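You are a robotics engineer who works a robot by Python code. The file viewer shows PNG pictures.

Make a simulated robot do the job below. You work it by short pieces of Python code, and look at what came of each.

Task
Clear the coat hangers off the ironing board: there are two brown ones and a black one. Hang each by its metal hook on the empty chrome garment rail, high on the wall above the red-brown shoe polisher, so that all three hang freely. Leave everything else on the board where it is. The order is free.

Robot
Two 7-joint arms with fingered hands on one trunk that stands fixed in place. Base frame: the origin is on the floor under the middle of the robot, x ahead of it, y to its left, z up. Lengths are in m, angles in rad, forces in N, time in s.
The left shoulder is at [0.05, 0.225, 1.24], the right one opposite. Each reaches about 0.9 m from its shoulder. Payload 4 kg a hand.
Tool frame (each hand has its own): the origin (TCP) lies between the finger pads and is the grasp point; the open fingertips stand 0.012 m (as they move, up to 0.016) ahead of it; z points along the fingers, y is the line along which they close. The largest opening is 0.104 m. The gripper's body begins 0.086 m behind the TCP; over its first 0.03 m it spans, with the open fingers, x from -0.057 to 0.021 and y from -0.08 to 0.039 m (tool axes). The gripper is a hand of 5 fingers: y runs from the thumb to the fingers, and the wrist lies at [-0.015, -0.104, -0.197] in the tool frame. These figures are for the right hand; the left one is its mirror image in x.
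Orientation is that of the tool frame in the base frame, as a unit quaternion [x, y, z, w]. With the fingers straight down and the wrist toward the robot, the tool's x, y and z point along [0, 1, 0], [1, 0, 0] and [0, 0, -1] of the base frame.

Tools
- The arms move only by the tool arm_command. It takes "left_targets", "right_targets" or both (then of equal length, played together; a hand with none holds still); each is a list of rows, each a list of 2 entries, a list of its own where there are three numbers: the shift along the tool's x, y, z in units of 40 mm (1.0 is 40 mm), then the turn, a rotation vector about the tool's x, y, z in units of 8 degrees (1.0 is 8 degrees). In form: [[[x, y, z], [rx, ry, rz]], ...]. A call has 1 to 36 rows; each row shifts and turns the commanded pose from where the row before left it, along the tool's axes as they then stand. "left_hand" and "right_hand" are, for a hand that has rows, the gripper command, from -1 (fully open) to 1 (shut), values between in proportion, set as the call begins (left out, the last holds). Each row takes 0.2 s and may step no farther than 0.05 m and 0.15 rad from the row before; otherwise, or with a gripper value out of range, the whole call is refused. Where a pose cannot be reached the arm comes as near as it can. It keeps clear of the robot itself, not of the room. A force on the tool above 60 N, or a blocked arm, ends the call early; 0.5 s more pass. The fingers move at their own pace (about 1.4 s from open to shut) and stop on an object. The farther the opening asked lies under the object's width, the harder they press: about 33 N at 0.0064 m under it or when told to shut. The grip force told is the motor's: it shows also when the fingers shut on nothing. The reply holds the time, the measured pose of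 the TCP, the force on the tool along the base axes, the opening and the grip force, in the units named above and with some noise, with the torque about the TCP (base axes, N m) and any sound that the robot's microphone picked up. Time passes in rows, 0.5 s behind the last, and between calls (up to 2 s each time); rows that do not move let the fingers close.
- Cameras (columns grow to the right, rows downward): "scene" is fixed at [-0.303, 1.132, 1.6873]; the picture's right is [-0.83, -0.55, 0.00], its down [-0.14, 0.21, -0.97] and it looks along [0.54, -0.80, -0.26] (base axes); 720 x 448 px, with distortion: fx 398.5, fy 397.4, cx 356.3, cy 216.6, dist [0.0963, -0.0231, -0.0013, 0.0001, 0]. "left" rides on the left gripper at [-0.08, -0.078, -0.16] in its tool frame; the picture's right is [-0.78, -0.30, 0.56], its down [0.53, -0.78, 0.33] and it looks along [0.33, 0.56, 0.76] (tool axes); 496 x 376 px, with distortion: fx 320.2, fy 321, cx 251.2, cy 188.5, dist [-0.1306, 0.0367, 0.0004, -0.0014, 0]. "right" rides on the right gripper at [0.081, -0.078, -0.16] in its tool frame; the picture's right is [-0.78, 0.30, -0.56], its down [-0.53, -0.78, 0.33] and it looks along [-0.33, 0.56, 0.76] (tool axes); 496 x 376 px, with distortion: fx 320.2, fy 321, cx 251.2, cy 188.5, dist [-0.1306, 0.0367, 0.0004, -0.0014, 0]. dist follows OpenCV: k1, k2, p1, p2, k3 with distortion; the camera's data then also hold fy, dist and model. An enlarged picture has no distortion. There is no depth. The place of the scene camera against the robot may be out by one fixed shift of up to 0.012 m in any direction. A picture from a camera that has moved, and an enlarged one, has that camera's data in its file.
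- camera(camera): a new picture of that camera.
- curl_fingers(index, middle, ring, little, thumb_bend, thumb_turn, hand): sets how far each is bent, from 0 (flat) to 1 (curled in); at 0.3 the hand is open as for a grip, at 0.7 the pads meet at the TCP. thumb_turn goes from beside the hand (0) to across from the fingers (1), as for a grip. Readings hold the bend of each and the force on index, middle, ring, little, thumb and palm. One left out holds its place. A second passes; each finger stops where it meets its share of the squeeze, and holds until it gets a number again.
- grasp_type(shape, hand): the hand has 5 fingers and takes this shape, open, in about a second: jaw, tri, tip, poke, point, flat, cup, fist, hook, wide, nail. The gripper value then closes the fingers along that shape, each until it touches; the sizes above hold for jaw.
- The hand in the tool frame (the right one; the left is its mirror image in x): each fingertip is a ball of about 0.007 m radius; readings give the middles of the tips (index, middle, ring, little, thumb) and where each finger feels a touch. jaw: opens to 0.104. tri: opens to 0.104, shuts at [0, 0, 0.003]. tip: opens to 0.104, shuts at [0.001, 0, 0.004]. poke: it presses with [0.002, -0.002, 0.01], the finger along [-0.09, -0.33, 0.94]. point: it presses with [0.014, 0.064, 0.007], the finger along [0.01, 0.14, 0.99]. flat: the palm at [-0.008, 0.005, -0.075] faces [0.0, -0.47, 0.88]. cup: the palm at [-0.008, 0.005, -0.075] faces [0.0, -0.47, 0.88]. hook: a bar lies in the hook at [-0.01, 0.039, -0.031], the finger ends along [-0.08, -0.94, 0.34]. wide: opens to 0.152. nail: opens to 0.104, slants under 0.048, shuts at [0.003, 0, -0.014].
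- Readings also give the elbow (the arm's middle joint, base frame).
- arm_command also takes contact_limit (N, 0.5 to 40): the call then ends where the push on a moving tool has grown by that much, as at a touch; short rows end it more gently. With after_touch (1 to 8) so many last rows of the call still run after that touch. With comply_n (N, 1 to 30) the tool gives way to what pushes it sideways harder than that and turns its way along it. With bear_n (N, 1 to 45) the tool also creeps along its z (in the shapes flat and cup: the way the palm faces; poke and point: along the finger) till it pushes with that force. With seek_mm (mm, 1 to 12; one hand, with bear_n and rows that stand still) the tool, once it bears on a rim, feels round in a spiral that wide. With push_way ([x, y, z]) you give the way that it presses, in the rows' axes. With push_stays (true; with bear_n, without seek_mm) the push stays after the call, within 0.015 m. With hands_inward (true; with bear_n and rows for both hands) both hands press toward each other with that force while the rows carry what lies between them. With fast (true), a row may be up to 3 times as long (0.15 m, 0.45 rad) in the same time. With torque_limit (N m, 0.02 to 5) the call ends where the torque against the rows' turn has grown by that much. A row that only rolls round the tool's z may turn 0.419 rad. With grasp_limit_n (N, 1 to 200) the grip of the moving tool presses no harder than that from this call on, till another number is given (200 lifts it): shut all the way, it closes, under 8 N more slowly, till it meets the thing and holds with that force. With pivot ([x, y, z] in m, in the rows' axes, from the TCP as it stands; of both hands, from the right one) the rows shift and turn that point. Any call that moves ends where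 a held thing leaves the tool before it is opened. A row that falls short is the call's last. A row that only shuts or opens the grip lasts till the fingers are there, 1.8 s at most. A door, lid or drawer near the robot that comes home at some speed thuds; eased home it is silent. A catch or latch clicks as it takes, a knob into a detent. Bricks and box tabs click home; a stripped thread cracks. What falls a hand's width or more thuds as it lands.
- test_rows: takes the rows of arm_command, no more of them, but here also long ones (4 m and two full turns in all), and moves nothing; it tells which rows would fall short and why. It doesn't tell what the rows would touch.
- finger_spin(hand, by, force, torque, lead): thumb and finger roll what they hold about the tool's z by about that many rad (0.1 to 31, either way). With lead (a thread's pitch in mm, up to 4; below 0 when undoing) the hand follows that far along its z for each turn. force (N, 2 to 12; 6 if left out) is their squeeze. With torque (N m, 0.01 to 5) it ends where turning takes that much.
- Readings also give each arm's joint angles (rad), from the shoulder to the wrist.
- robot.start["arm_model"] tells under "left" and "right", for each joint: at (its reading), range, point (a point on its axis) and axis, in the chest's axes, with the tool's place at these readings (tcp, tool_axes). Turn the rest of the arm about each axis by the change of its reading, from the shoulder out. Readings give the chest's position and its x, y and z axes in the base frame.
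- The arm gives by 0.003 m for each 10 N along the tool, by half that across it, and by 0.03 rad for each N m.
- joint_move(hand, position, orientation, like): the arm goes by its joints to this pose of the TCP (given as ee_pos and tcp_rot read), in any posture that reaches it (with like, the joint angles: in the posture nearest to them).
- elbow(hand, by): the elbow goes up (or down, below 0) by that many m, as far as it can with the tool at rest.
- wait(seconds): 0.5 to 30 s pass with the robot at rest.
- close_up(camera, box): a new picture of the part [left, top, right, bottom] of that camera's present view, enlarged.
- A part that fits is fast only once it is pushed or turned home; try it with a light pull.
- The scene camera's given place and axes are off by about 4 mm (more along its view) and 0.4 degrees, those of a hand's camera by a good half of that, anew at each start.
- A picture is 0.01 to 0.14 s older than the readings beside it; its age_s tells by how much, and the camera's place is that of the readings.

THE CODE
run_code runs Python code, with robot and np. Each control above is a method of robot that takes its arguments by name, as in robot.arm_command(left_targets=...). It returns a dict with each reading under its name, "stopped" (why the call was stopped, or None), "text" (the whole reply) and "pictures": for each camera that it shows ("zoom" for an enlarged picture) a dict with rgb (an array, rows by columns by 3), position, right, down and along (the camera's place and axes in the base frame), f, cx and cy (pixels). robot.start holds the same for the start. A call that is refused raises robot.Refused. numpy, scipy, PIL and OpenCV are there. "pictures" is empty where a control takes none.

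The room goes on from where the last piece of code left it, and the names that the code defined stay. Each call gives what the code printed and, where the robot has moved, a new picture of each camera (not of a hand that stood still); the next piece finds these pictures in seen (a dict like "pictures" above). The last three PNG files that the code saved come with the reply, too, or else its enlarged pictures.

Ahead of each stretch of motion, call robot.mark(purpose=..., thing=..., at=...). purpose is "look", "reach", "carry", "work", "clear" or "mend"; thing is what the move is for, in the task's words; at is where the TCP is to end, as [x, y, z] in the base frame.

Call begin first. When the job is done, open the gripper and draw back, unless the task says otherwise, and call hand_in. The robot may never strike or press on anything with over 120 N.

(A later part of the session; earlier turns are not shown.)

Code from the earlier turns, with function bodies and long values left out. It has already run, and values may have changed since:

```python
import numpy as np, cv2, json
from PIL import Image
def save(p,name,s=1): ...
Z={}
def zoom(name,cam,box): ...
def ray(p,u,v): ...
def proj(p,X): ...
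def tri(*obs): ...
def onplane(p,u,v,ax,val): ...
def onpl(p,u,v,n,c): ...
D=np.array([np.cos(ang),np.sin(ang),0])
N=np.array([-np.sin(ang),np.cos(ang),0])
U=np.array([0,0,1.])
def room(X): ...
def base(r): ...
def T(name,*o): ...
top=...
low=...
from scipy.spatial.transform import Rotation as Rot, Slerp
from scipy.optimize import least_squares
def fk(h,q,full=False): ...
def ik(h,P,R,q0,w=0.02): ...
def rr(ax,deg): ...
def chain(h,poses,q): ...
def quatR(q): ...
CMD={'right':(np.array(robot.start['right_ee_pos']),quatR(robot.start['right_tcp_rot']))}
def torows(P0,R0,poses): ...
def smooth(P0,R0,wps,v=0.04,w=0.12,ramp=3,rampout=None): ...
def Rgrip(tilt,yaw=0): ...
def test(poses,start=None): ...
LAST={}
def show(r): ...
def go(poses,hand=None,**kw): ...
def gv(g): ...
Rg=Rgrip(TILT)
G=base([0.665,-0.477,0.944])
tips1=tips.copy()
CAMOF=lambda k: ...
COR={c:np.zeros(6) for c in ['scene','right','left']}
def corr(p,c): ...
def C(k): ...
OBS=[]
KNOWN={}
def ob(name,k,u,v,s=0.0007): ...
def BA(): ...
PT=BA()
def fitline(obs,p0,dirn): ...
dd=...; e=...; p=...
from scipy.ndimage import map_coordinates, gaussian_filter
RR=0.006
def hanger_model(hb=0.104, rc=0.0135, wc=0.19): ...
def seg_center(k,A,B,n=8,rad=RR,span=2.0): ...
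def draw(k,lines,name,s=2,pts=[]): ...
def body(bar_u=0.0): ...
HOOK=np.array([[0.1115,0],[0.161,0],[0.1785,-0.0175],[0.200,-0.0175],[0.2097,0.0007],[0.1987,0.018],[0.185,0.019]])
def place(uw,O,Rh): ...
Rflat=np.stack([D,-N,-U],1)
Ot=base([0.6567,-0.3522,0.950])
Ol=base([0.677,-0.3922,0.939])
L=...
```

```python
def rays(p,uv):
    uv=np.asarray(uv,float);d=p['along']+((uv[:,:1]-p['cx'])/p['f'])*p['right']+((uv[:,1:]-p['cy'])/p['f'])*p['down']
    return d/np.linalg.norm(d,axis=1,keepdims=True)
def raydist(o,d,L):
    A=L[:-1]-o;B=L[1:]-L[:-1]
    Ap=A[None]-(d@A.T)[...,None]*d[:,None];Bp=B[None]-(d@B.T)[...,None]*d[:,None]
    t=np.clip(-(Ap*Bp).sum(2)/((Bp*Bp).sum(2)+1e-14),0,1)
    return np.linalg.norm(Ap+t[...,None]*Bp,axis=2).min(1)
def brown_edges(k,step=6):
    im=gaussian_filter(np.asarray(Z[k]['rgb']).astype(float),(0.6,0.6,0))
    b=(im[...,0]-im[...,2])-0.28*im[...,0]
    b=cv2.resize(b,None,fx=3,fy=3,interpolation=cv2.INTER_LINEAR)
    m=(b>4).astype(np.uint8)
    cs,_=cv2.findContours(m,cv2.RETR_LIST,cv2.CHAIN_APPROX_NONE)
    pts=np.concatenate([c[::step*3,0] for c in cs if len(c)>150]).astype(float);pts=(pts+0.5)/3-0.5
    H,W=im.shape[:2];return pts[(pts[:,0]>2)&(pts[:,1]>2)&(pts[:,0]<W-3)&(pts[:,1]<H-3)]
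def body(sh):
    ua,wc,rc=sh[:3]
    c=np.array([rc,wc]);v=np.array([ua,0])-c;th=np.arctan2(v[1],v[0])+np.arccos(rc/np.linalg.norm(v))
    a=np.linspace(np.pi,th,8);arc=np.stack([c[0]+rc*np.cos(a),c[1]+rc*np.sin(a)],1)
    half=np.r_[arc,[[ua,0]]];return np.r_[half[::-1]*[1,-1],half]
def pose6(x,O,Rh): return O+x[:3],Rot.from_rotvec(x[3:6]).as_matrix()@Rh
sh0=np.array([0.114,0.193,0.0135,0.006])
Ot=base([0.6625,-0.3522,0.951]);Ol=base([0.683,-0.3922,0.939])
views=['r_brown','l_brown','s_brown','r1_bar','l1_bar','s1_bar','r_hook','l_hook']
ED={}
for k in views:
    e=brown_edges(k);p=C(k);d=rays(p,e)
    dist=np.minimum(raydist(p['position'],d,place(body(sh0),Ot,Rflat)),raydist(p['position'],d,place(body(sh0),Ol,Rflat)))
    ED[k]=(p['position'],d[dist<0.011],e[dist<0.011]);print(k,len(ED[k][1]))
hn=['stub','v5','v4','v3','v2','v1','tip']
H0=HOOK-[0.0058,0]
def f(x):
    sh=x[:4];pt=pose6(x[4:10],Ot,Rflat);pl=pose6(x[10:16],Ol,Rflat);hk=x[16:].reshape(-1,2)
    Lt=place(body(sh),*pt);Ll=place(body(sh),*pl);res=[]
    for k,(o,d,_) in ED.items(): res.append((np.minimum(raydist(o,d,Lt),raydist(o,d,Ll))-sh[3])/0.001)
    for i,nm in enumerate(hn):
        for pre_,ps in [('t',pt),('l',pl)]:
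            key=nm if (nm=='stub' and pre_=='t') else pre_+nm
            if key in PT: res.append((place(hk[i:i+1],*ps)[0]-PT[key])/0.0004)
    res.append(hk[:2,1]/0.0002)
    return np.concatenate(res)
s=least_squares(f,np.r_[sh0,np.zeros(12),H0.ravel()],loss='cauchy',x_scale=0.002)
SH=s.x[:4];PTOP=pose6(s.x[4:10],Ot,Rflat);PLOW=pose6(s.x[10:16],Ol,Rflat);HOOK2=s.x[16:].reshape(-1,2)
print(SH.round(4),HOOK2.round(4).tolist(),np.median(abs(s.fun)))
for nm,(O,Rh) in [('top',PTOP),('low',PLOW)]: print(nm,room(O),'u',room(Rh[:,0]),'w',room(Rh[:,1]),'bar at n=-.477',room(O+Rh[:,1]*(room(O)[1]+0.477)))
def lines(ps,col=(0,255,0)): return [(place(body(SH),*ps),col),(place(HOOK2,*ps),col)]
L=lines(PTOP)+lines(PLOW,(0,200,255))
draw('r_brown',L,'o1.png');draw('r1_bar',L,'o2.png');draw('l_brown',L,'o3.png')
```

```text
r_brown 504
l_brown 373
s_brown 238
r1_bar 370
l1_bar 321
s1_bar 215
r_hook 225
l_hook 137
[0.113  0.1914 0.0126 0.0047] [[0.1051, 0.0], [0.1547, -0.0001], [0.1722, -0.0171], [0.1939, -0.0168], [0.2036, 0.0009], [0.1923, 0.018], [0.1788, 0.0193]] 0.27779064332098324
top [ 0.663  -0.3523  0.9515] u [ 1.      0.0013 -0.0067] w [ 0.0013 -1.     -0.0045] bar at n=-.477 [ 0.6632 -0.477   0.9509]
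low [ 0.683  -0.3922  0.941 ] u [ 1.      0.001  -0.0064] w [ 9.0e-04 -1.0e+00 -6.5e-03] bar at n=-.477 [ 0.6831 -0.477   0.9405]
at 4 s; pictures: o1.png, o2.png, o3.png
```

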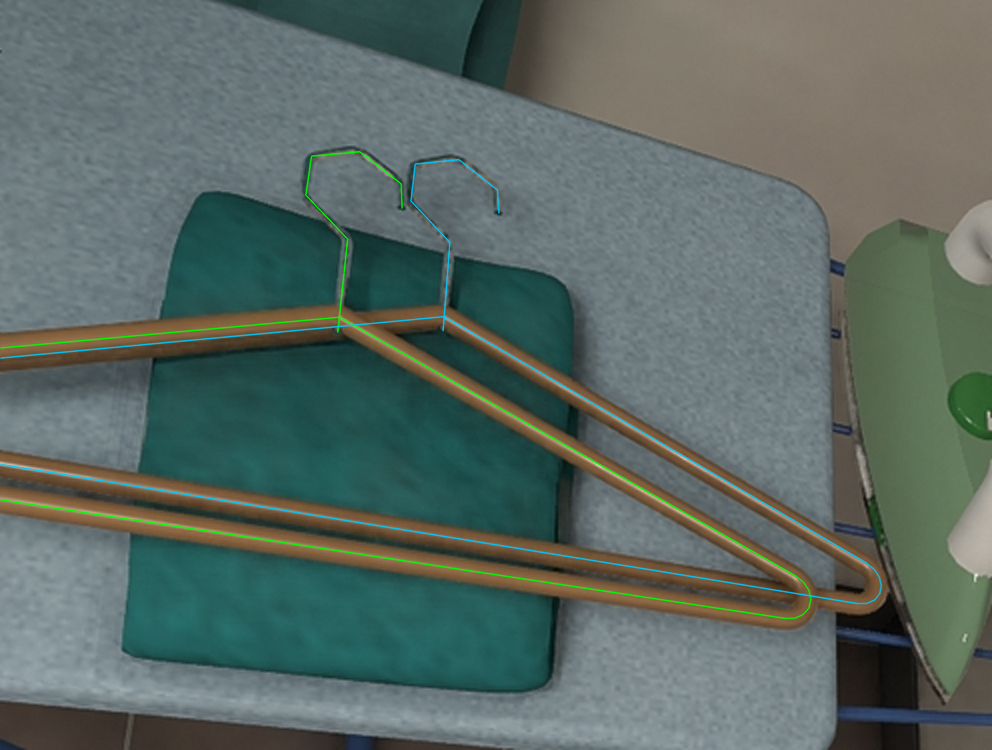

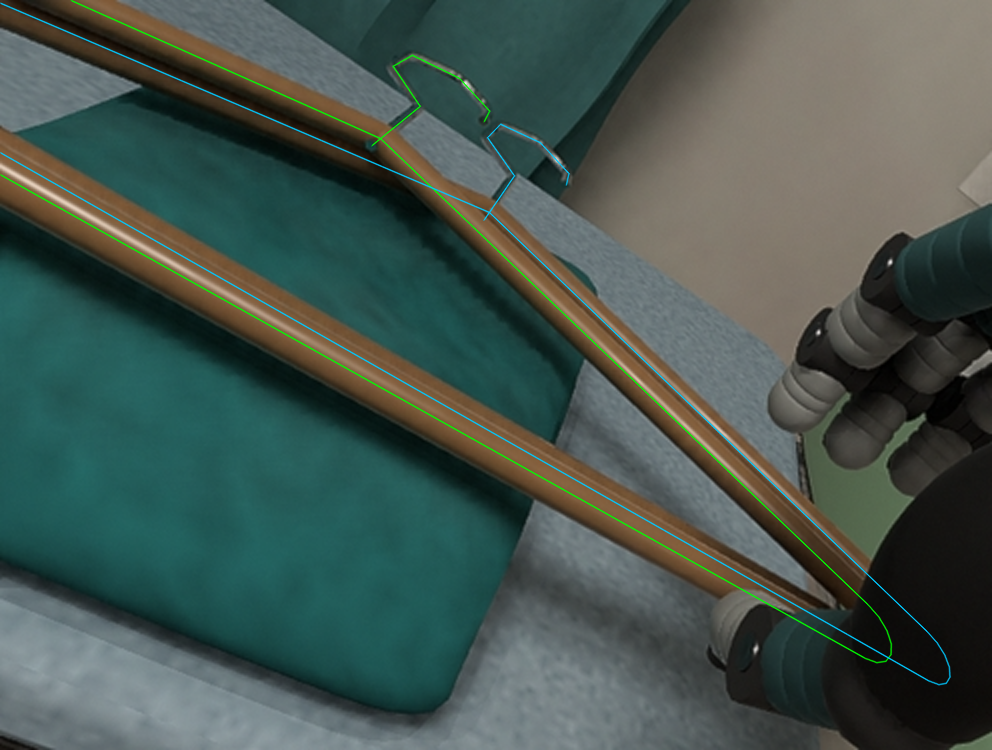

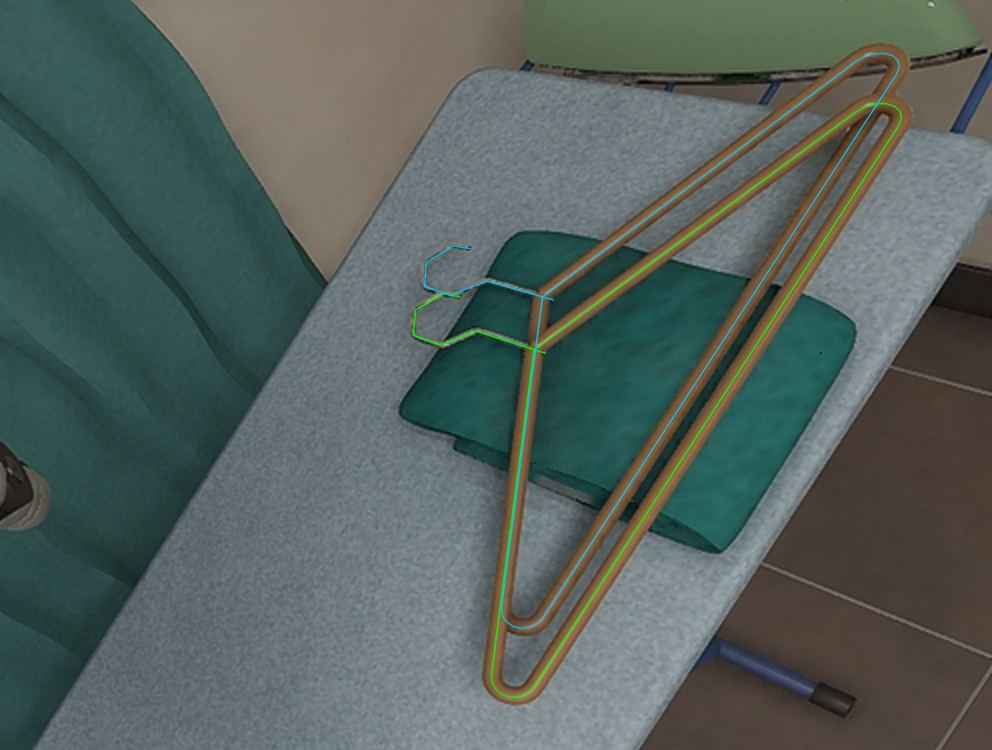

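```python
r=robot.camera(camera='right');lag=np.array(r.get('right_ee_pos',LAST['r']['right_ee_pos']))-CMD['right'][0];print(room(lag)*1000)
G=base([0.6632,-0.477,0.951])+0.0005*Rg[:,2]-0.6*lag
robot.mark(purpose='reach',thing='top brown coat hanger',at=G.round(3).tolist())
r=go(smooth(*CMD['right'],[(G,Rg)],v=0.02,ramp=1,rampout=3))
err=np.array(r['right_ee_pos'])-base([0.6632,-0.477,0.951]);print('tool err',(Rg.T@err*1000).round(1))
if not r['stopped'] and abs(Rg.T@err)[2]<0.0025:
    r=go([CMD['right']],hand=1.0)
```

```text
[ 1.4  1.3 -1.9]
t 5.3 stopped None tcp(room) [ 0.6635 -0.4778  0.9501] F(room) [ 0.8 -0.1  0.3] tq [ 0.01  0.03 -0.01] gap 0.0356 grip 0.0
  lag mm [ 0.8 -0.1 -1.6] deg [-0.13  0.4  -0.09] q [1.293, 0.422, -1.604, 0.937, 1.052, -0.094, 0.407] elbow [ 0.1519 -0.4816  1.152 ]
  ff [0.1, 0.1, 0.0, 0.1, 0.0, 0.0] tips [[0.0056, 0.0256, 0.0043], [-0.0106, 0.0245, 0.0043], [-0.0271, 0.026, -0.0004], [-0.0416, 0.0276, -0.0121], [-0.0007, -0.0264, 0.0029]]
   ["right joints allow a turn about the tool's z of: [0.0, 0.0]"]
tool err [-0.8 -0.3  0.9]
t 7.0 stopped None tcp(room) [ 0.6632 -0.478   0.9499] F(room) [0.2 0.7 1.1] tq [-0.05 -0.02 -0.01] gap 0.0052 grip 32.6
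  lag mm [ 0.6 -0.3 -1.8] deg [-0.22  0.34 -0.11] q [1.293, 0.422, -1.604, 0.937, 1.051, -0.094, 0.407] elbow [ 0.1519 -0.4816  1.152 ]
  ff [10.7, 4.1, 2.8, 0.9, 18.1, 0.0] tips [[0.0078, 0.0082, 0.0042], [-0.0106, 0.0069, 0.0039], [-0.0277, 0.0083, 0.0012], [-0.0432, 0.0048, -0.012], [0.0, -0.0096, 0.0018]]
   ["right joints allow a turn about the tool's z of: [0.0, 0.0]"]
at 7 s; pictures: scene, right
```

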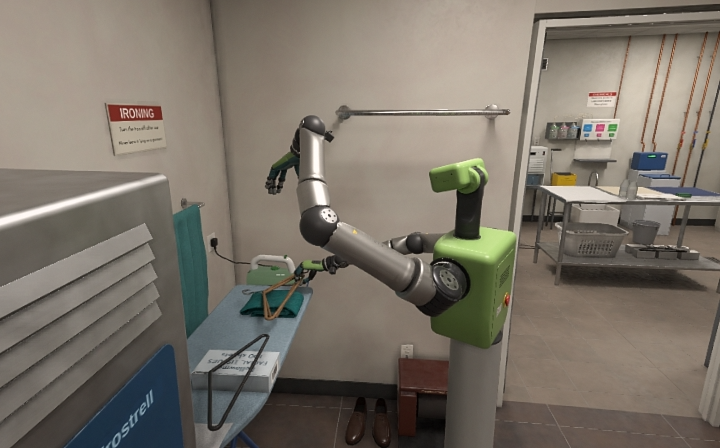

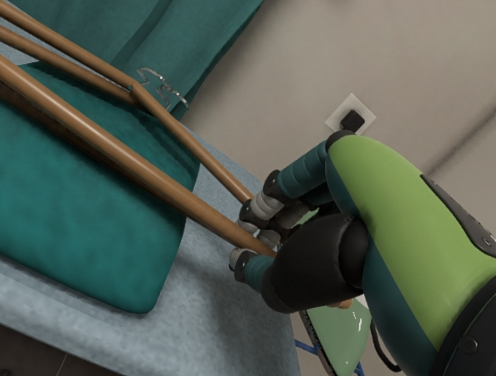

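```python
zoom('r2_tips','right',[190,170,330,310])
zoom('s2_tips','scene',[270,250,330,300])
zoom('r2_all','right',[0,0,290,280])
zoom('l2_all','left',[330,40,496,245])
L=lines(PTOP)+lines(PLOW,(0,200,255))
a=draw('r2_tips',L,None);b=draw('r2_all',L,None);Image.fromarray(np.hstack([a,b])).save('o1.png');draw('s2_tips',L,'o2.png');draw('l2_all',L,'o3.png')
print(LAST['r']['text'])
```

```text
r2_tips (375, 496, 3) {'position': array([ 0.6402, -0.1018,  1.0412]), 'right': array([ 0.325 , -0.7024,  0.6334]), 'down': array([-0.1599, -0.7008, -0.6952]), 'along': array([ 0.9322,  0.1247, -0.3401]), 'f': 838.9, 'cx': 223.6, 'cy': 48.8, 'age_s': 0.036}
s2_tips (450, 720, 3) {'position': array([-0.303 ,  1.132 ,  1.6873]), 'right': array([-0.8326, -0.5539,  0.    ]), 'down': array([-0.1424,  0.214 , -0.9664]), 'along': array([ 0.5353, -0.8046, -0.2571]), 'f': 3586.9, 'cx': 864.4, 'cy': -300.1, 'age_s': 0.041}
r2_all (375, 496, 3) {'position': array([ 0.6402, -0.1018,  1.0412]), 'right': array([ 0.325 , -0.7024,  0.6334]), 'down': array([-0.1599, -0.7008, -0.6952]), 'along': array([ 0.9322,  0.1247, -0.3401]), 'f': 389.4, 'cx': 340.3, 'cy': 254.6, 'age_s': 0.036}
l2_all (375, 496, 3) {'position': array([0.461 , 0.1447, 1.6024]), 'right': array([-0.2961, -0.7768, -0.5557]), 'down': array([-0.7772,  0.5341, -0.3325]), 'along': array([ 0.5552,  0.3335, -0.762 ]), 'f': 534.1, 'cx': 29.0, 'cy': 273.3, 'age_s': 0.021}
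time: 7.0
left_ee_pos: [0.5382, 0.226, 1.4426]
left_tcp_rot: [0.707, 0.707, 0.001, 0.0]
left_force: [0.5, 0.2, 0.1]
left_mean force: [0.23, 0.08, -0.07]
left_ft_torque: [-0.01, 0.02, 0.0]
left_finger_gap: 0.1042
left_grasp_force: 0.0
left_shape: jaw
left_bend: [0.3, 0.3, 0.3, 0.3, 0.3, 0.97]
left_finger forces: [0.0, 0.0, 0.1, 0.1, 0.1, 0.0]
left_fingertips: [[-0.0059, 0.0578, 0.0026], [0.0114, 0.0591, 0.0037], [0.0278, 0.06, 0.0004], [0.0435, 0.0576, -0.0196], [0.0002, -0.0587, 0.0015]]
left_joint angles: [2.292, 0.677, -1.429, 1.356, -1.553, 1.766, -2.457]
left_elbow: [0.2601, 0.4307, 1.4298]
right_ee_pos: [0.8115, -0.0994, 0.9499]
right_tcp_rot: [0.489, 0.826, 0.241, 0.145]
right_force: [-0.1, 0.7, 1.1]
right_mean force: [-0.07, 0.05, 0.13]
right_ft_torque: [-0.03, -0.04, -0.01]
right_finger_gap: 0.0052
right_grasp_force: 32.6
right_shape: jaw
right_bend: [0.7, 0.7, 0.69, 0.71, 0.67, 1.0]
right_finger forces: [10.7, 4.1, 2.8, 0.9, 18.1, 0.0]
right_fingertips: [[0.0078, 0.0082, 0.0042], [-0.0106, 0.0069, 0.0039], [-0.0277, 0.0083, 0.0012], [-0.0432, 0.0048, -0.012], [0.0, -0.0096, 0.0018]]
right_touch: [[0.0075, 0.0044, -0.0004], [-0.0097, 0.0029, 0.0006], [-0.0269, 0.0029, -0.0015], [-0.0435, 0.0025, -0.0091], [-0.0001, -0.0057, -0.0009]]
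right_joint angles: [1.293, 0.422, -1.604, 0.937, 1.051, -0.094, 0.407]
right_elbow: [0.3651, -0.3489, 1.152]
right joints allow a turn about the tool's z of: [0.0, 0.0]
chest position: [-0.0002, 0.0007, 1.2402]
chest axes: [[1.0, 0.0, 0.0], [0.0, 1.0, 0.0], [0.0, 0.0, 1.0]]
at 7 s; pictures: o1.png, o2.png, o3.png
```

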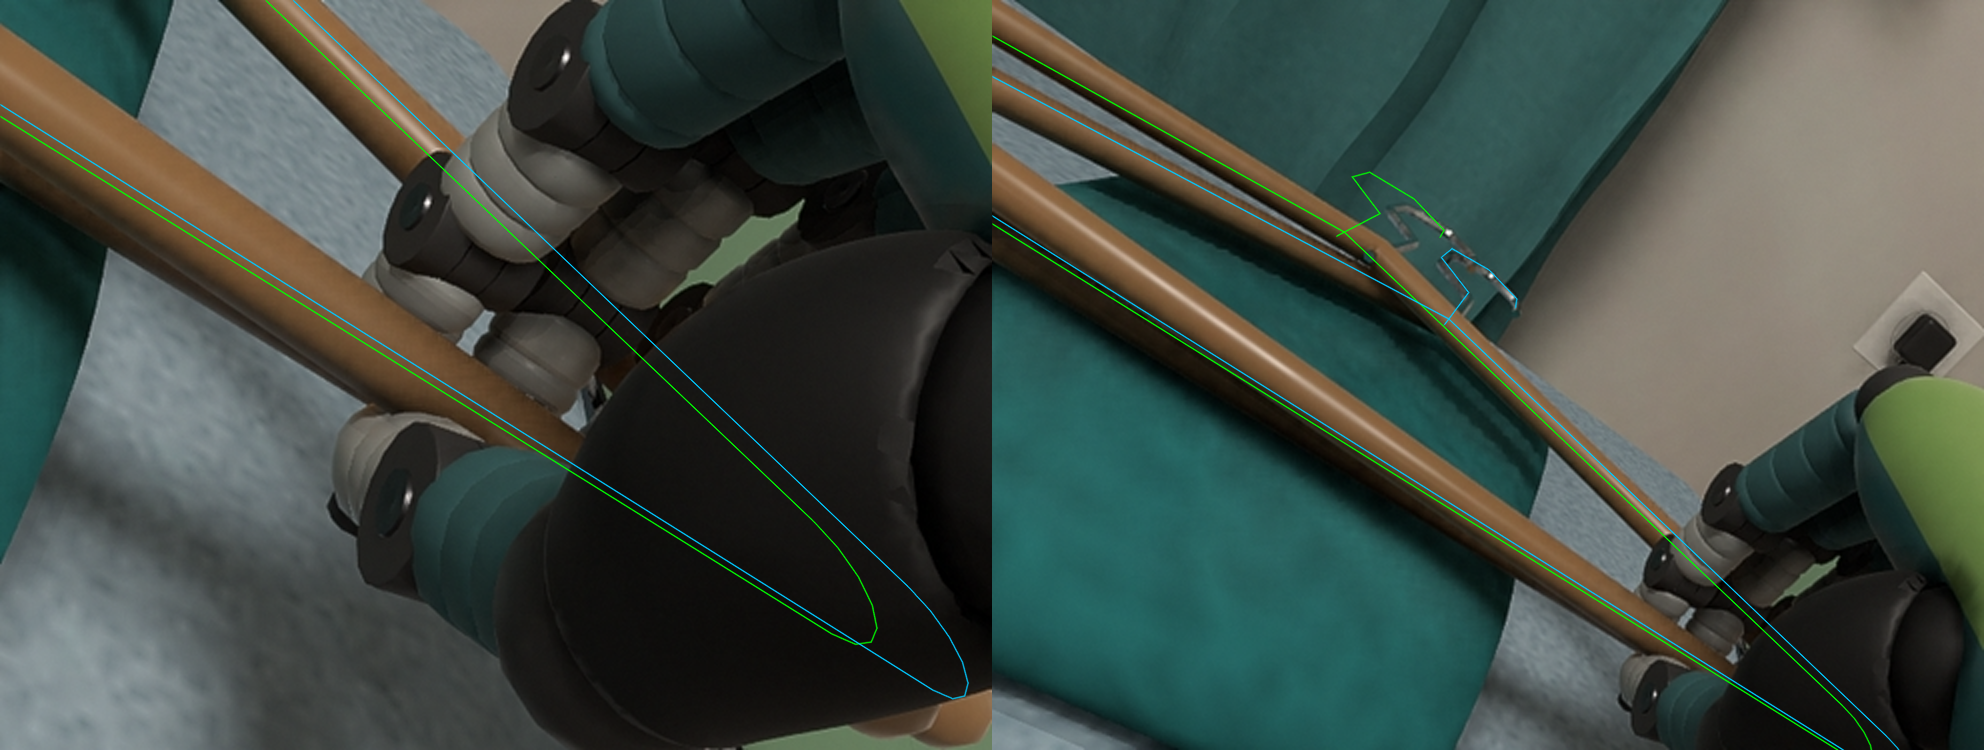

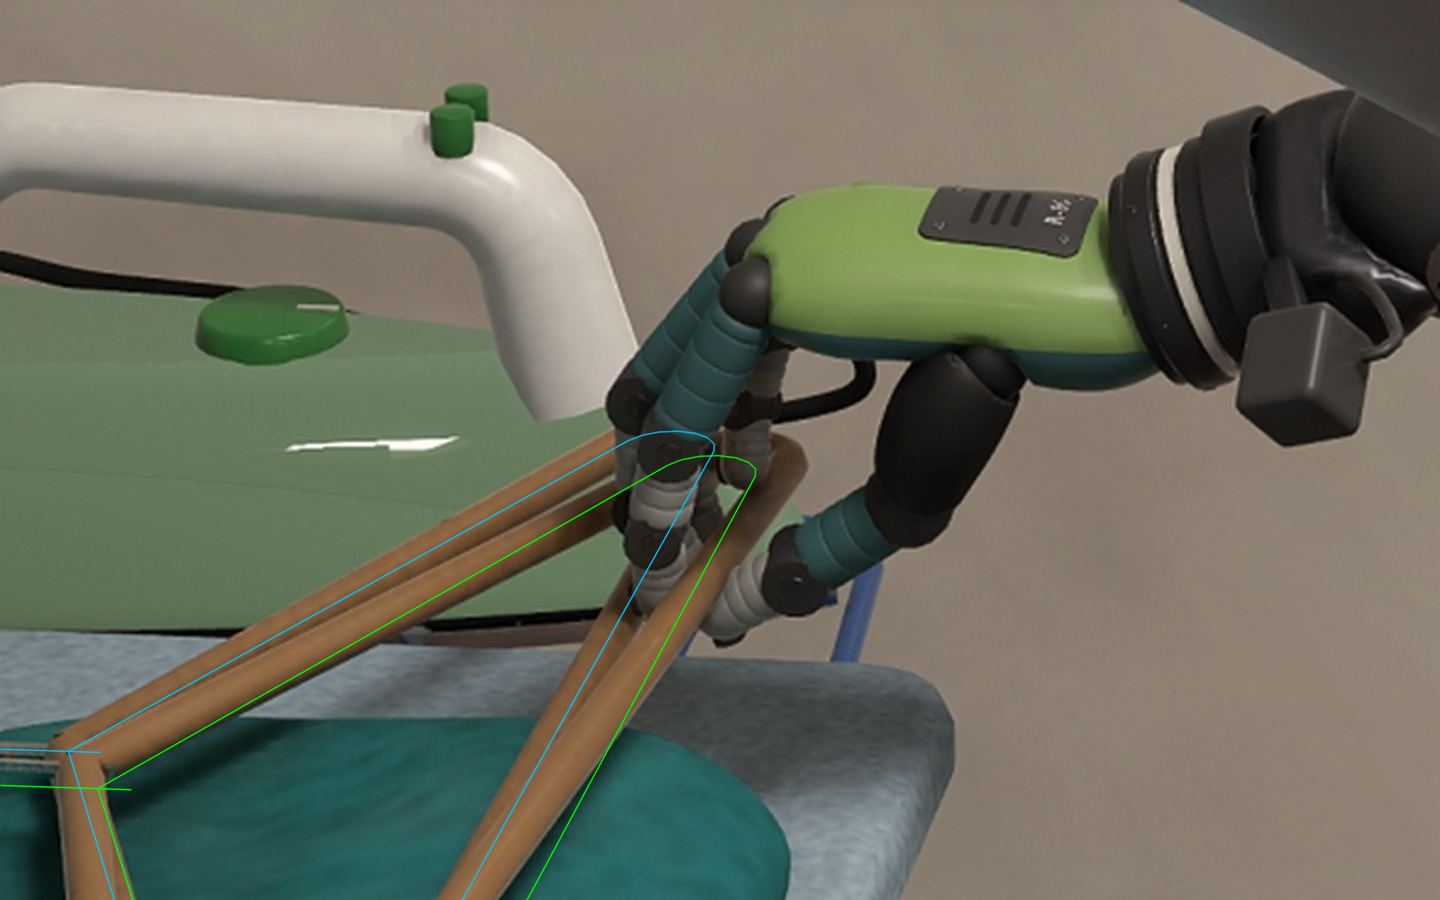

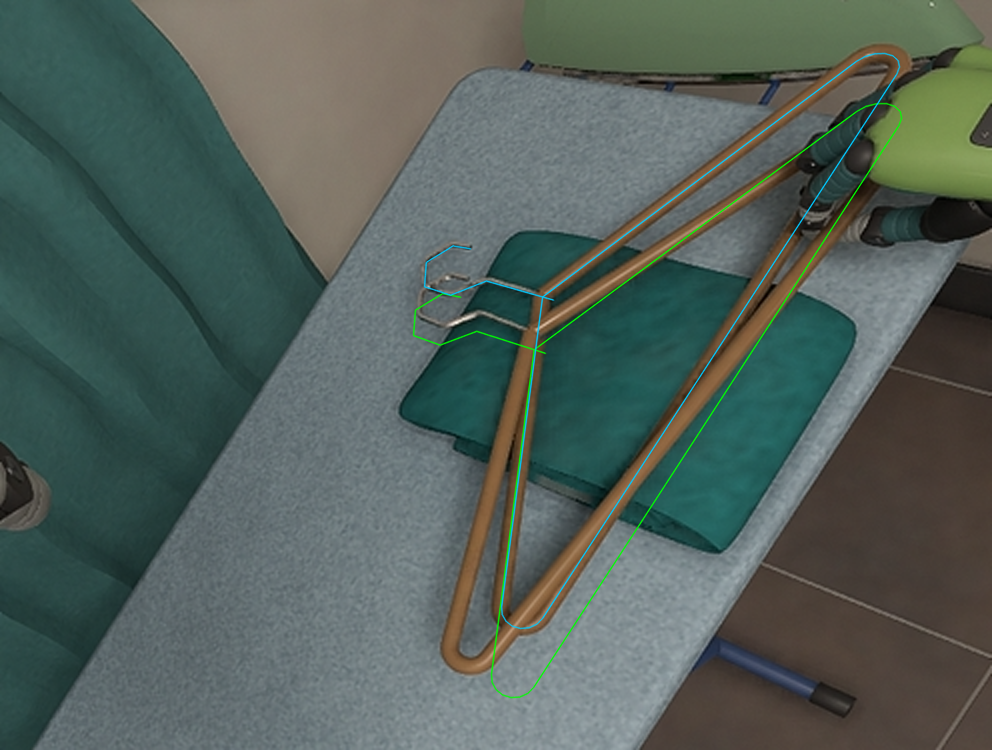

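```python
zoom('l2_hook','left',[345,90,405,140])
zoom('r2_hook','right',[120,55,200,125])
zoom('s2_hook','scene',[235,275,285,310])
def fitpose(views,ps0,others=[],edgef=brown_edges,gate=0.02,rad=None,pts=[],prior=0.03):
    rad=SH[3] if rad is None else rad
    B=body(SH);E={k:(C(k),edgef(k)) for k in views};ps=ps0
    for g in [gate,gate/2,0.004]:
        ed=[]
        for k,(p,e) in E.items():
            d=rays(p,e);o=p['position'];dist=raydist(o,d,place(B,*ps))
            oth=np.min([raydist(o,d,place(B,*q)) for q in others],0) if others else np.full(len(d),9.)
            keep=(dist<rad+g)&(abs(oth-rad)>0.002);ed.append((o,d[keep]))
        def f(x):
            q=pose6(x,*ps);L=place(B,*q);res=[(raydist(o,d,L)-rad)/0.001 for o,d in ed if len(d)]
            for k,i,u,v in pts:
                p=C(k);X=place(HOOK2[i:i+1],*q)[0];res.append((proj(p,X)[0]-[u,v])*((X-p['position'])@p['along'])/p['f']/0.0002)
            return np.r_[np.concatenate(res),x[:3]/prior,x[3:]/0.3]
        s=least_squares(f,np.zeros(6),loss='soft_l1' if g>0.005 else 'cauchy',x_scale=0.002,f_scale=1 if g<0.005 else 2);ps=pose6(s.x,*ps)
    print('n',[len(d) for o,d in ed],'med',np.median(abs(s.fun)).round(2),'O',room(ps[0]),'u',room(ps[1][:,0]),'w',room(ps[1][:,1]))
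    return ps
g0=(PTOP[0]+0.011*D+0.005*U,rr(U,-5)@PTOP[1])
PH=fitpose(['r2_all','l2_all','s2_tips','r2_tips'],g0,[PLOW])
print(room(place(HOOK2,*PH)))
L=lines(PH)+lines(PLOW,(0,200,255))
a=draw('l2_hook',L,None);b=draw('r2_hook',L,None);Image.fromarray(np.hstack([a,b])).save('o1.png');draw('s2_hook',L,'o2.png',1)
```

```text
l2_hook (375, 496, 3) {'position': array([0.461 , 0.1447, 1.6024]), 'right': array([-0.2961, -0.7768, -0.5557]), 'down': array([-0.7772,  0.5341, -0.3325]), 'along': array([ 0.5552,  0.3335, -0.762 ]), 'f': 2242.7, 'cx': -649.5, 'cy': 719.5, 'age_s': 0.021}
r2_hook (375, 496, 3) {'position': array([ 0.6402, -0.1018,  1.0412]), 'right': array([ 0.325 , -0.7024,  0.6334]), 'down': array([-0.1599, -0.7008, -0.6952]), 'along': array([ 0.9322,  0.1247, -0.3401]), 'f': 1595.9, 'cx': 717.7, 'cy': 693.5, 'age_s': 0.036}
s2_hook (450, 720, 3) {'position': array([-0.303 ,  1.132 ,  1.6873]), 'right': array([-0.8326, -0.5539,  0.    ]), 'down': array([-0.1424,  0.214 , -0.9664]), 'along': array([ 0.5353, -0.8046, -0.2571]), 'f': 5130.1, 'cx': 1588.5, 'cy': -747.3, 'age_s': 0.041}
n [208, 148, 116, 93] med 0.58 O [ 0.6735 -0.3527  0.9522] u [ 0.9943 -0.1015 -0.0336] w [-1.016e-01 -9.948e-01  1.000e-04]
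[[ 0.778  -0.3634  0.9486]
 [ 0.8273 -0.3683  0.947 ]
 [ 0.8465 -0.3532  0.9464]
 [ 0.868  -0.3557  0.9456]
 [ 0.8759 -0.3743  0.9453]
 [ 0.8629 -0.3902  0.9457]
 [ 0.8494 -0.3901  0.9462]]
at 7 s; pictures: s2_hook.png, o1.png, o2.png
```

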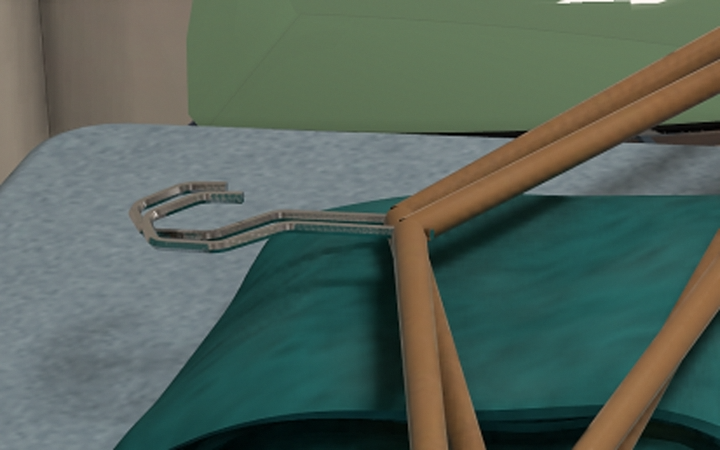

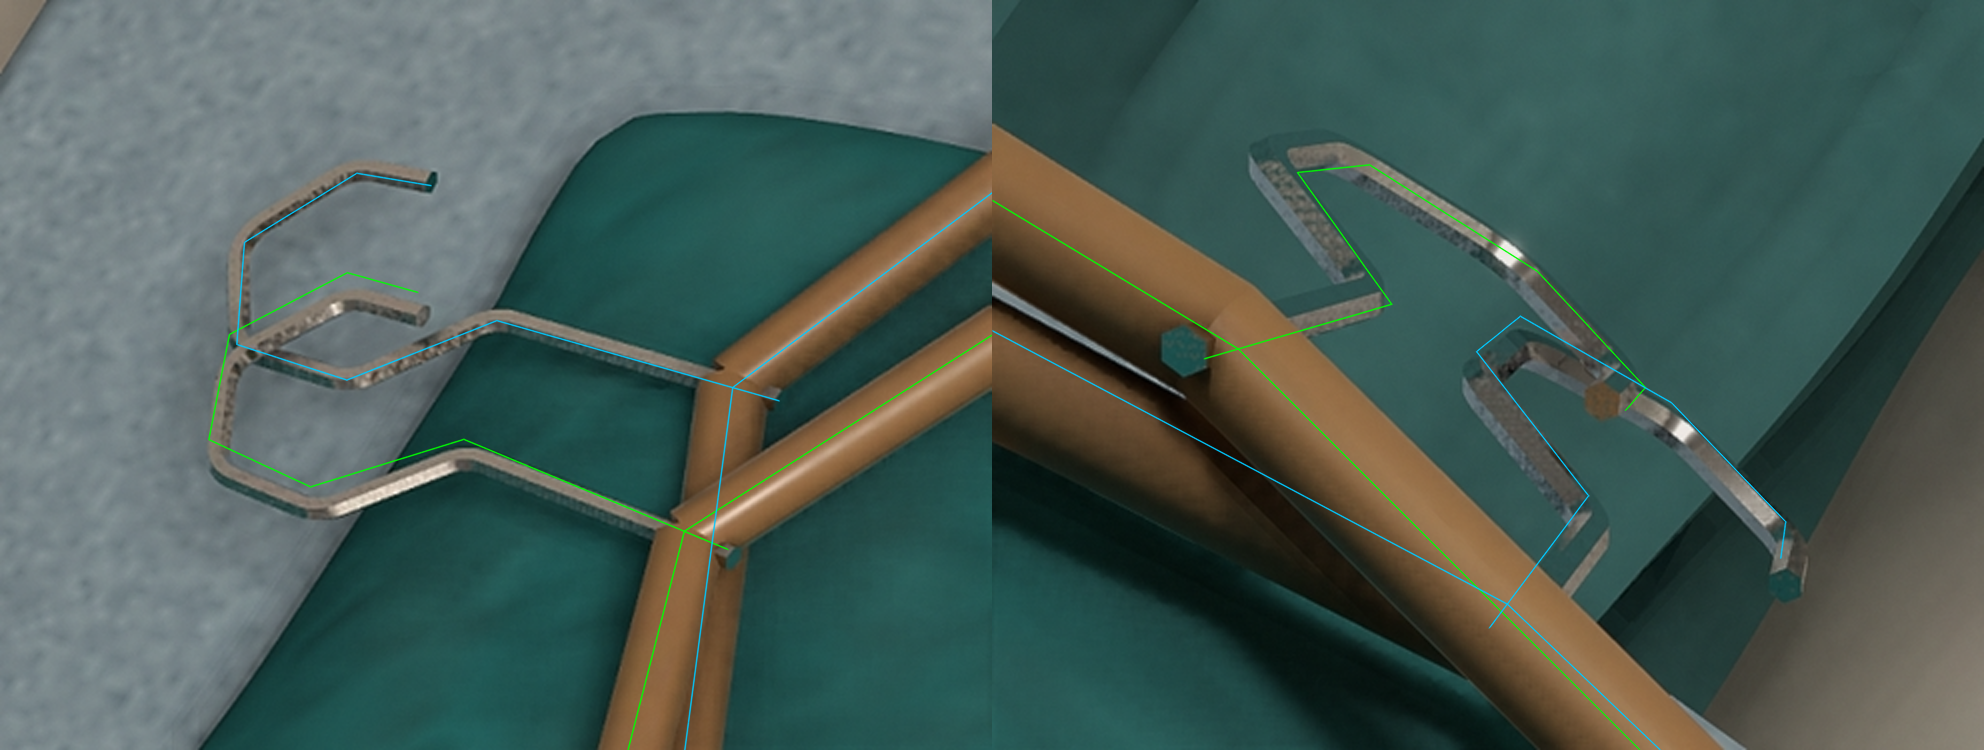

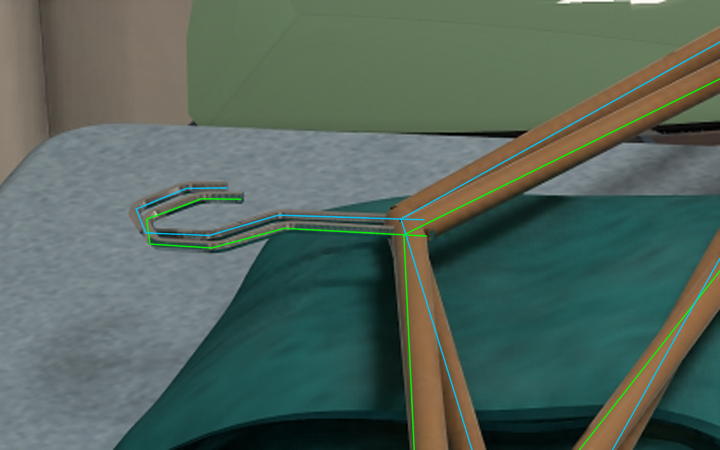

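```python
def meas(r=None):
    r=r or LAST['r'];return np.array(r['right_ee_pos']),quatR(r['right_tcp_rot'])
def rel(ps,tool=None):
    P,R=tool or meas();return R.T@(ps[0]-P),R.T@ps[1]
def held(REL,tool=None):
    P,R=tool or meas();return P+R@REL[0],R@REL[1]
def toolfor(ps,REL):
    R=ps[1]@REL[1].T;return ps[0]-R@REL[0],R
REL=rel(PH);print(REL[0].round(4),REL[1].round(3))
P0,R0=CMD['right']
W=[(P0+0.045*U-0.003*D,rr(N,-4)@R0),(P0+0.14*U-0.05*D,rr(N,-22)@rr(U,3)@R0)]
poses=smooth(P0,R0,W,v=0.025,w=0.08)
robot.mark(purpose='carry',thing='top brown coat hanger',at=W[-1][0].round(3).tolist())
r=go(poses)
zoom('r3_all','right',[0,0,290,280]);zoom('s3_all','scene',[225,200,365,310]);zoom('l3_all','left',[330,20,496,260])
g=held(REL)
PH=fitpose(['r3_all','s3_all','l3_all'],g,[PLOW],gate=0.02)
print('expected',room(g[0]),room(g[1][:,0]),room(g[1][:,1]))
L=lines(PH)+lines(g,(255,0,0))
a=draw('r3_all',L,None);b=draw('l3_all',L,None);Image.fromarray(np.hstack([a,b])).save('o1.png');draw('s3_all',L,'o2.png')
```

```text
[0.1253 0.0099 0.0031] [[-0.099 -0.995  0.007]
 [ 0.819 -0.086 -0.567]
 [ 0.565 -0.051  0.823]]
t 9.5 stopped None tcp(room) [ 0.6131 -0.4772  1.0909] F(room) [-0.4  0.3 -0.8] tq [-0.09  0.05 -0.04] gap 0.0 grip 33.5
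  lag mm [ 0.5  0.6 -0.8] deg [-0.14  0.01 -0.05] q [1.007, 0.632, -0.997, 1.379, 0.63, -0.082, 0.435] elbow [ 0.0626 -0.5124  1.0931]
  ff [4.3, 0.0, 0.1, 4.4, 0.4, 0.1] tips [[0.0058, 0.0079, 0.0049], [-0.0083, 0.0, 0.0013], [-0.0266, -0.0037, -0.0015], [-0.0405, -0.0002, -0.0126], [0.0025, 0.0023, 0.0002]]
   ["right joints allow a turn about the tool's z of: [1.222, -5.061]"]
r3_all (375, 496, 3) {'position': array([ 0.5765, -0.1451,  1.1167]), 'right': array([ 0.1565, -0.7994,  0.5801]), 'down': array([ 0.1409, -0.5633, -0.8141]), 'along': array([0.9776, 0.2091, 0.0244]), 'f': 389.4, 'cx': 340.3, 'cy': 254.6, 'age_s': 0.036}
s3_all (450, 720, 3) {'position': array([-0.303 ,  1.132 ,  1.6873]), 'right': array([-0.8326, -0.5539,  0.    ]), 'down': array([-0.1424,  0.214 , -0.9664]), 'along': array([ 0.5353, -0.8046, -0.2571]), 'f': 1631.6, 'cx': 608.2, 'cy': 68.1, 'age_s': 0.042}
l3_all (375, 496, 3) {'position': array([0.4611, 0.1448, 1.6023]), 'right': array([-0.2961, -0.7769, -0.5556]), 'down': array([-0.7773,  0.534 , -0.3325]), 'along': array([ 0.5551,  0.3334, -0.7621]), 'f': 454.5, 'cx': 98.5, 'cy': 265.3, 'age_s': 0.021}
n [237, 149, 152] med 0.24 O [ 0.6487 -0.3659  1.0668] u [ 0.8533 -0.471  -0.2238] w [-0.3961 -0.8646  0.3091]
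expected [ 0.6154 -0.3515  1.0945] [ 0.9363 -0.0471  0.348 ] [-0.0431 -0.9989 -0.0192]
at 10 s; pictures: scene, right, l3_all.png, o1.png, o2.png
```

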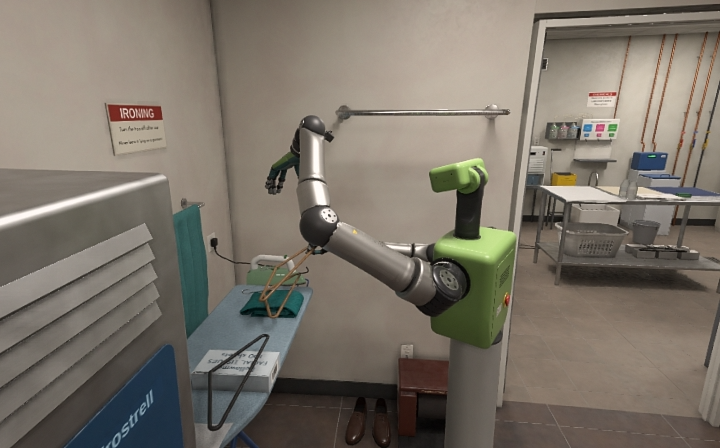

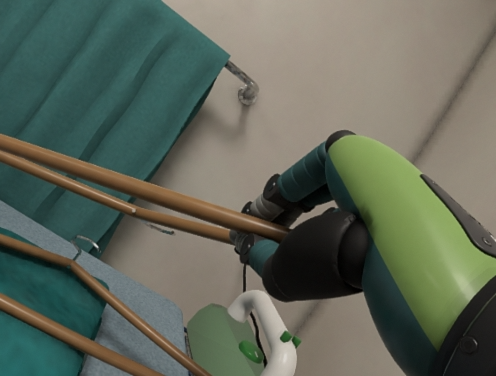

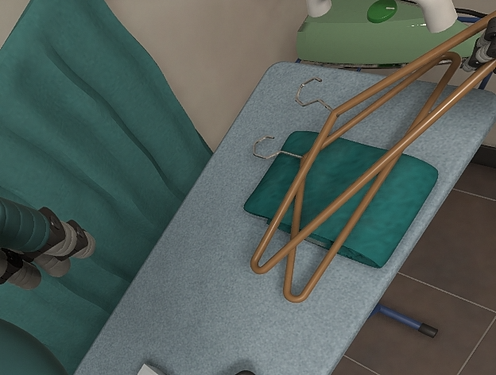

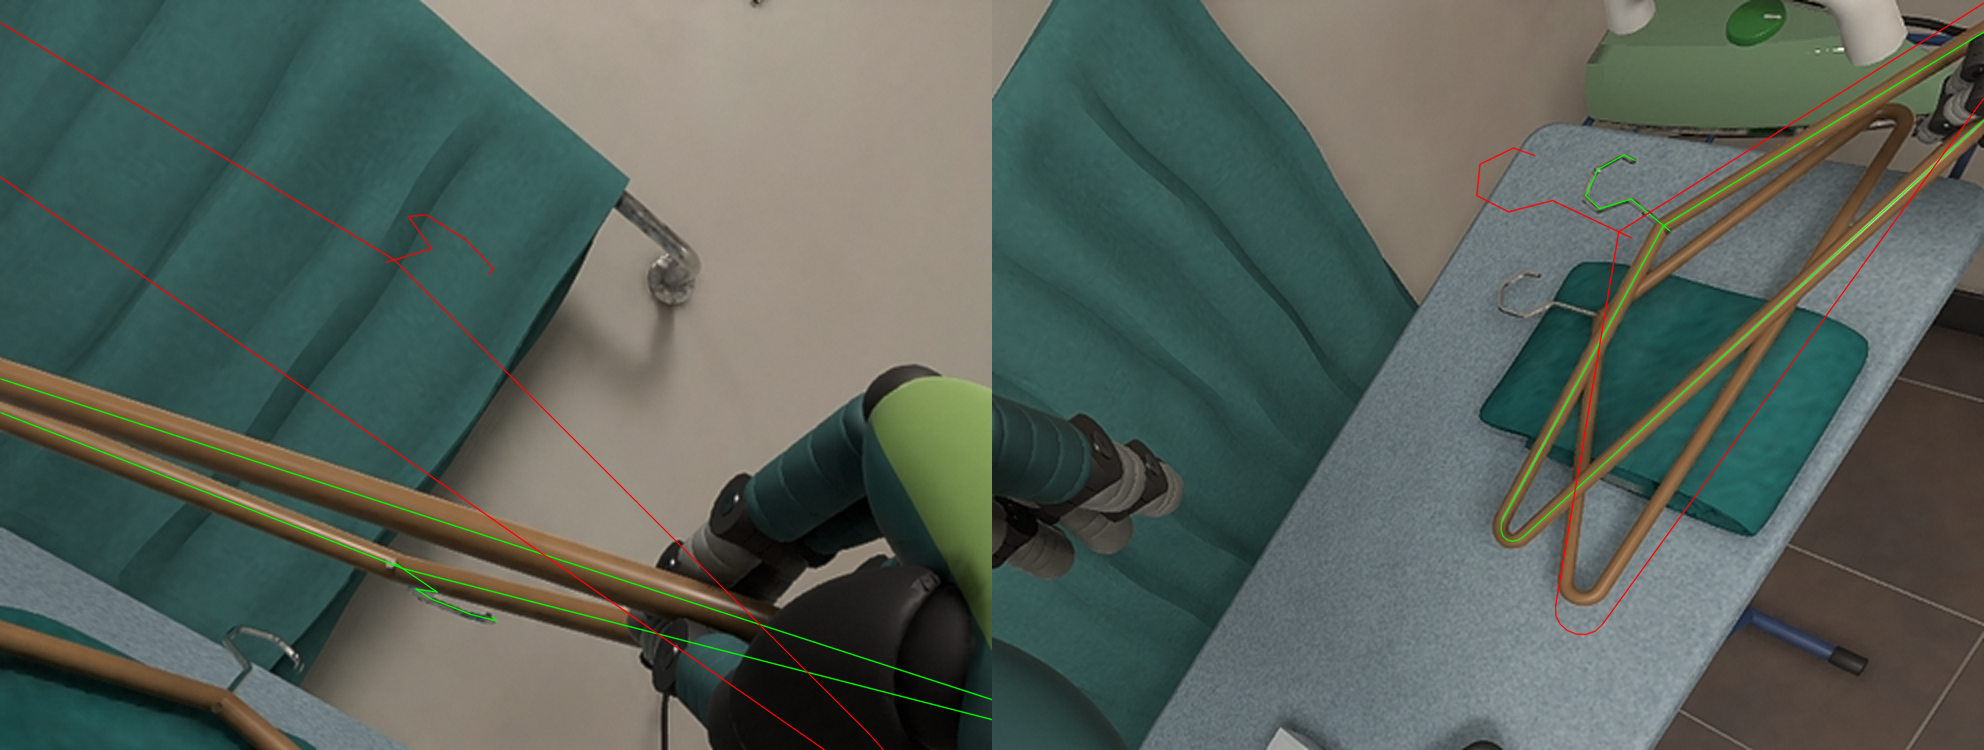

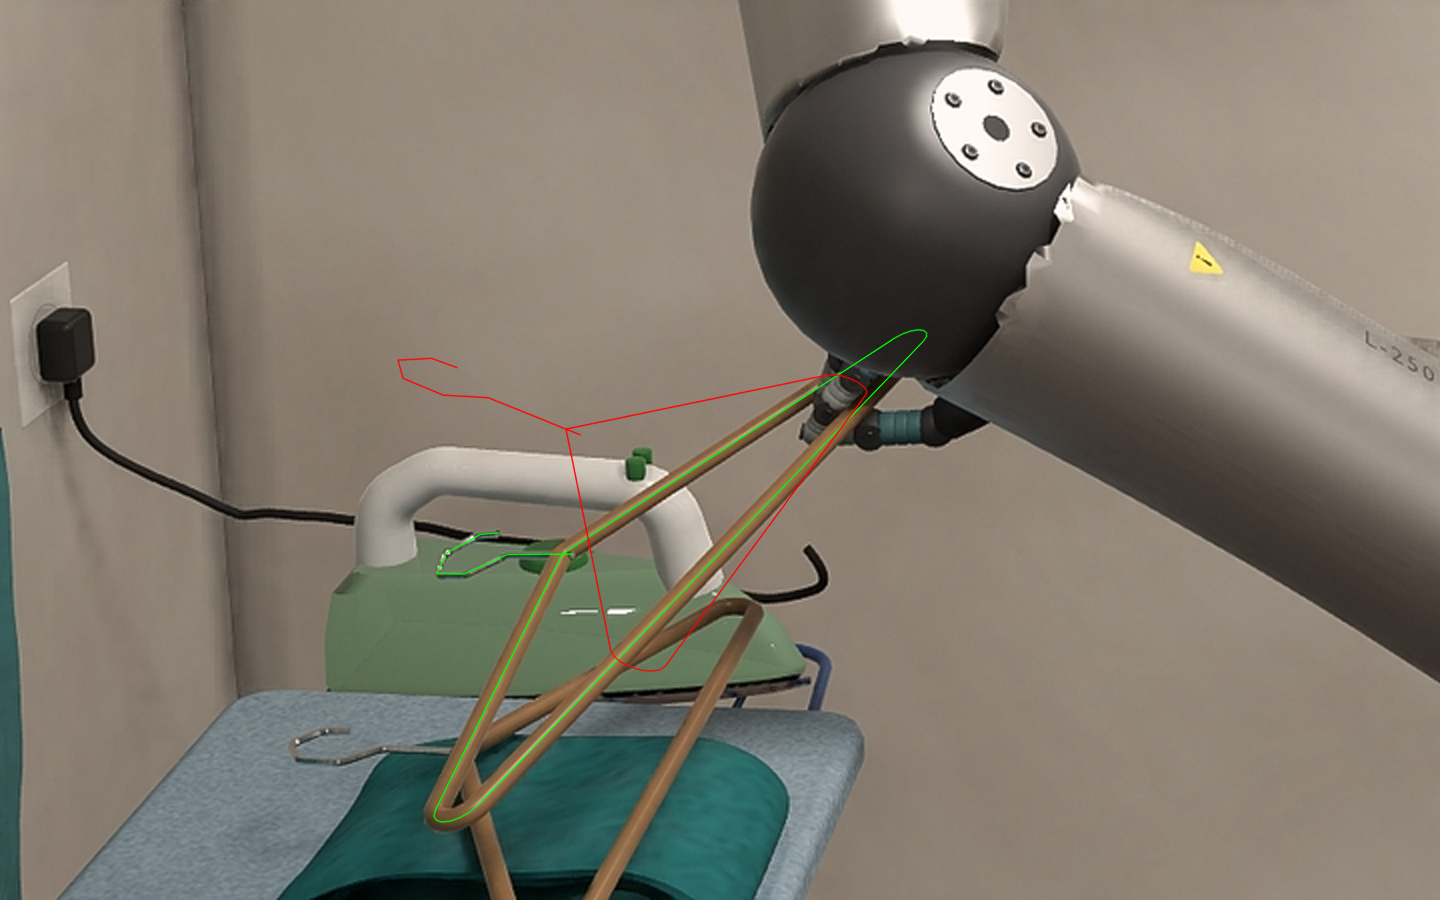

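```python
print([l for l in LAST['r']['text'].split('\n') if l.startswith('right')])
REL=rel(PH);print(REL[0].round(4),REL[1].round(3))
# bar's place in the tool frame at the fingers
for x in [0.006,-0.011,-0.028,-0.043]:
    w=(x-REL[0][0])/REL[1][0,1];print(x,round(w,3),(REL[0]+w*REL[1][:,1]).round(4))
tgt=(base([0.660,-0.362,0.952]),Rflat)
Pt,Rt=toolfor(tgt,REL);print('tool',room(Pt),'x',room(Rt[:,0]),'y',room(Rt[:,1]),'z',room(Rt[:,2]),'turn',np.degrees(room(Rot.from_matrix(Rt@CMD['right'][1].T).as_rotvec())))
chain('right',[('down',Pt,Rt)],np.array(LAST['r']['right_joint angles']))
test([(Pt,Rt)])
zoom('r3_tips','right',[190,170,330,310])
for uv in [(0,320),(190,375)]: print(room(onplane(C('r1_bar'),*uv,2,0.882)))
print(T('board',(C('s_brown'),516,215),(C('l_brown'),494,80)))
for uv in [(520,230),(440,440)]: print('edge',room(onplane(C('s_brown'),*uv,2,0.875)))
for uv in [(62,325),(275,343),(287,145),(100,98),(66,240),(282,270)]: print('towel',room(onplane(C('r_brown'),*uv,2,0.925)))
```

```text
['right_ee_pos: [0.7672, -0.1228, 1.0909]', 'right_tcp_rot: [0.429, 0.777, 0.398, 0.234]', 'right_force: [-0.5, 0.1, -0.8]', 'right_ft_torque: [-0.1, 0.0, -0.04]', 'right_finger_gap: 0.0', 'right_grasp_force: 33.5', 'right_shape: jaw', 'right_bend: [0.68, 0.72, 0.73, 0.73, 0.75, 1.0]', 'right_finger forces: [4.3, 0.0, 0.1, 4.4, 0.4, 0.1]', 'right_fingertips: [[0.0058, 0.0079, 0.0049], [-0.0083, 0.0, 0.0013], [-0.0266, -0.0037, -0.0015], [-0.0405, -0.0002, -0.0126], [0.0025, 0.0023, 0.0002]]', 'right_touch: [[0.0061, 0.0125, -0.0131], -, -, [-0.0501, 0.0097, -0.0235], [0.0033, -0.0011, -0.0199]]', 'right_joint angles: [1.007, 0.632, -0.997, 1.379, 0.63, -0.082, 0.435]', 'right_elbow: [0.3017, -0.4189, 1.0931]', "right joints allow a turn about the tool's z of: [1.222, -5.061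]"]
[0.11   0.0057 0.0459] [[-0.506 -0.851 -0.138]
 [ 0.284 -0.013 -0.959]
 [ 0.814 -0.524  0.249]]
0.006 0.122 [ 0.006   0.0041 -0.0182]
-0.011 0.142 [-0.011   0.0039 -0.0286]
-0.028 0.162 [-0.028   0.0036 -0.0391]
-0.043 0.18 [-0.043   0.0034 -0.0483]
tool [ 0.6767 -0.4798  0.9427] x [-0.506   0.8514  0.1383] y [0.2841 0.0131 0.9587] z [ 0.8144  0.5244 -0.2485] turn [ 14.62761251 -17.1772747   26.36751773]
   down [ 1.09  0.12 -1.41  0.12  0.5   1.09  1.  ] err 0.0378 0.191 elbow [ 0.2  -0.39  1.08] wrist [ 0.45 -0.55  0.93]
right hand would fall short: row 1 (row 1: the arm is stretched; short by 0.054 m and 0.209 rad; no clear posture reaches the last pose from here)
right fingertips at the last pose, as now bent (base frame): [[0.823, -0.087, 0.949], [0.832, -0.098, 0.941], [0.845, -0.111, 0.935], [0.852, -0.126, 0.94], [0.822, -0.094, 0.944]]
r3_tips (375, 496, 3) {'position': array([ 0.5765, -0.1451,  1.1167]), 'right': array([ 0.1565, -0.7994,  0.5801]), 'down': array([ 0.1409, -0.5633, -0.8141]), 'along': array([0.9776, 0.2091, 0.0244]), 'f': 838.9, 'cx': 223.6, 'cy': 48.8, 'age_s': 0.036}
[ 0.6214 -0.3618  0.882 ]
[ 0.6309 -0.442   0.882 ]
board [ 0.6281 -0.5781  0.8797] [0.0015, 0.0015]
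[ 0.8289 -0.204   0.8797]
edge [ 0.6186 -0.556   0.875 ]
edge [ 0.6102 -0.1908  0.875 ]
towel [ 0.619  -0.2945  0.925 ]
towel [ 0.6244 -0.4465  0.925 ]
towel [ 0.8395 -0.4485  0.925 ]
towel [ 0.8392 -0.2968  0.925 ]
towel [ 0.694  -0.2889  0.925 ]
towel [ 0.6992 -0.4494  0.925 ]
at 10 s; pictures: scene, r3_tips.png
```

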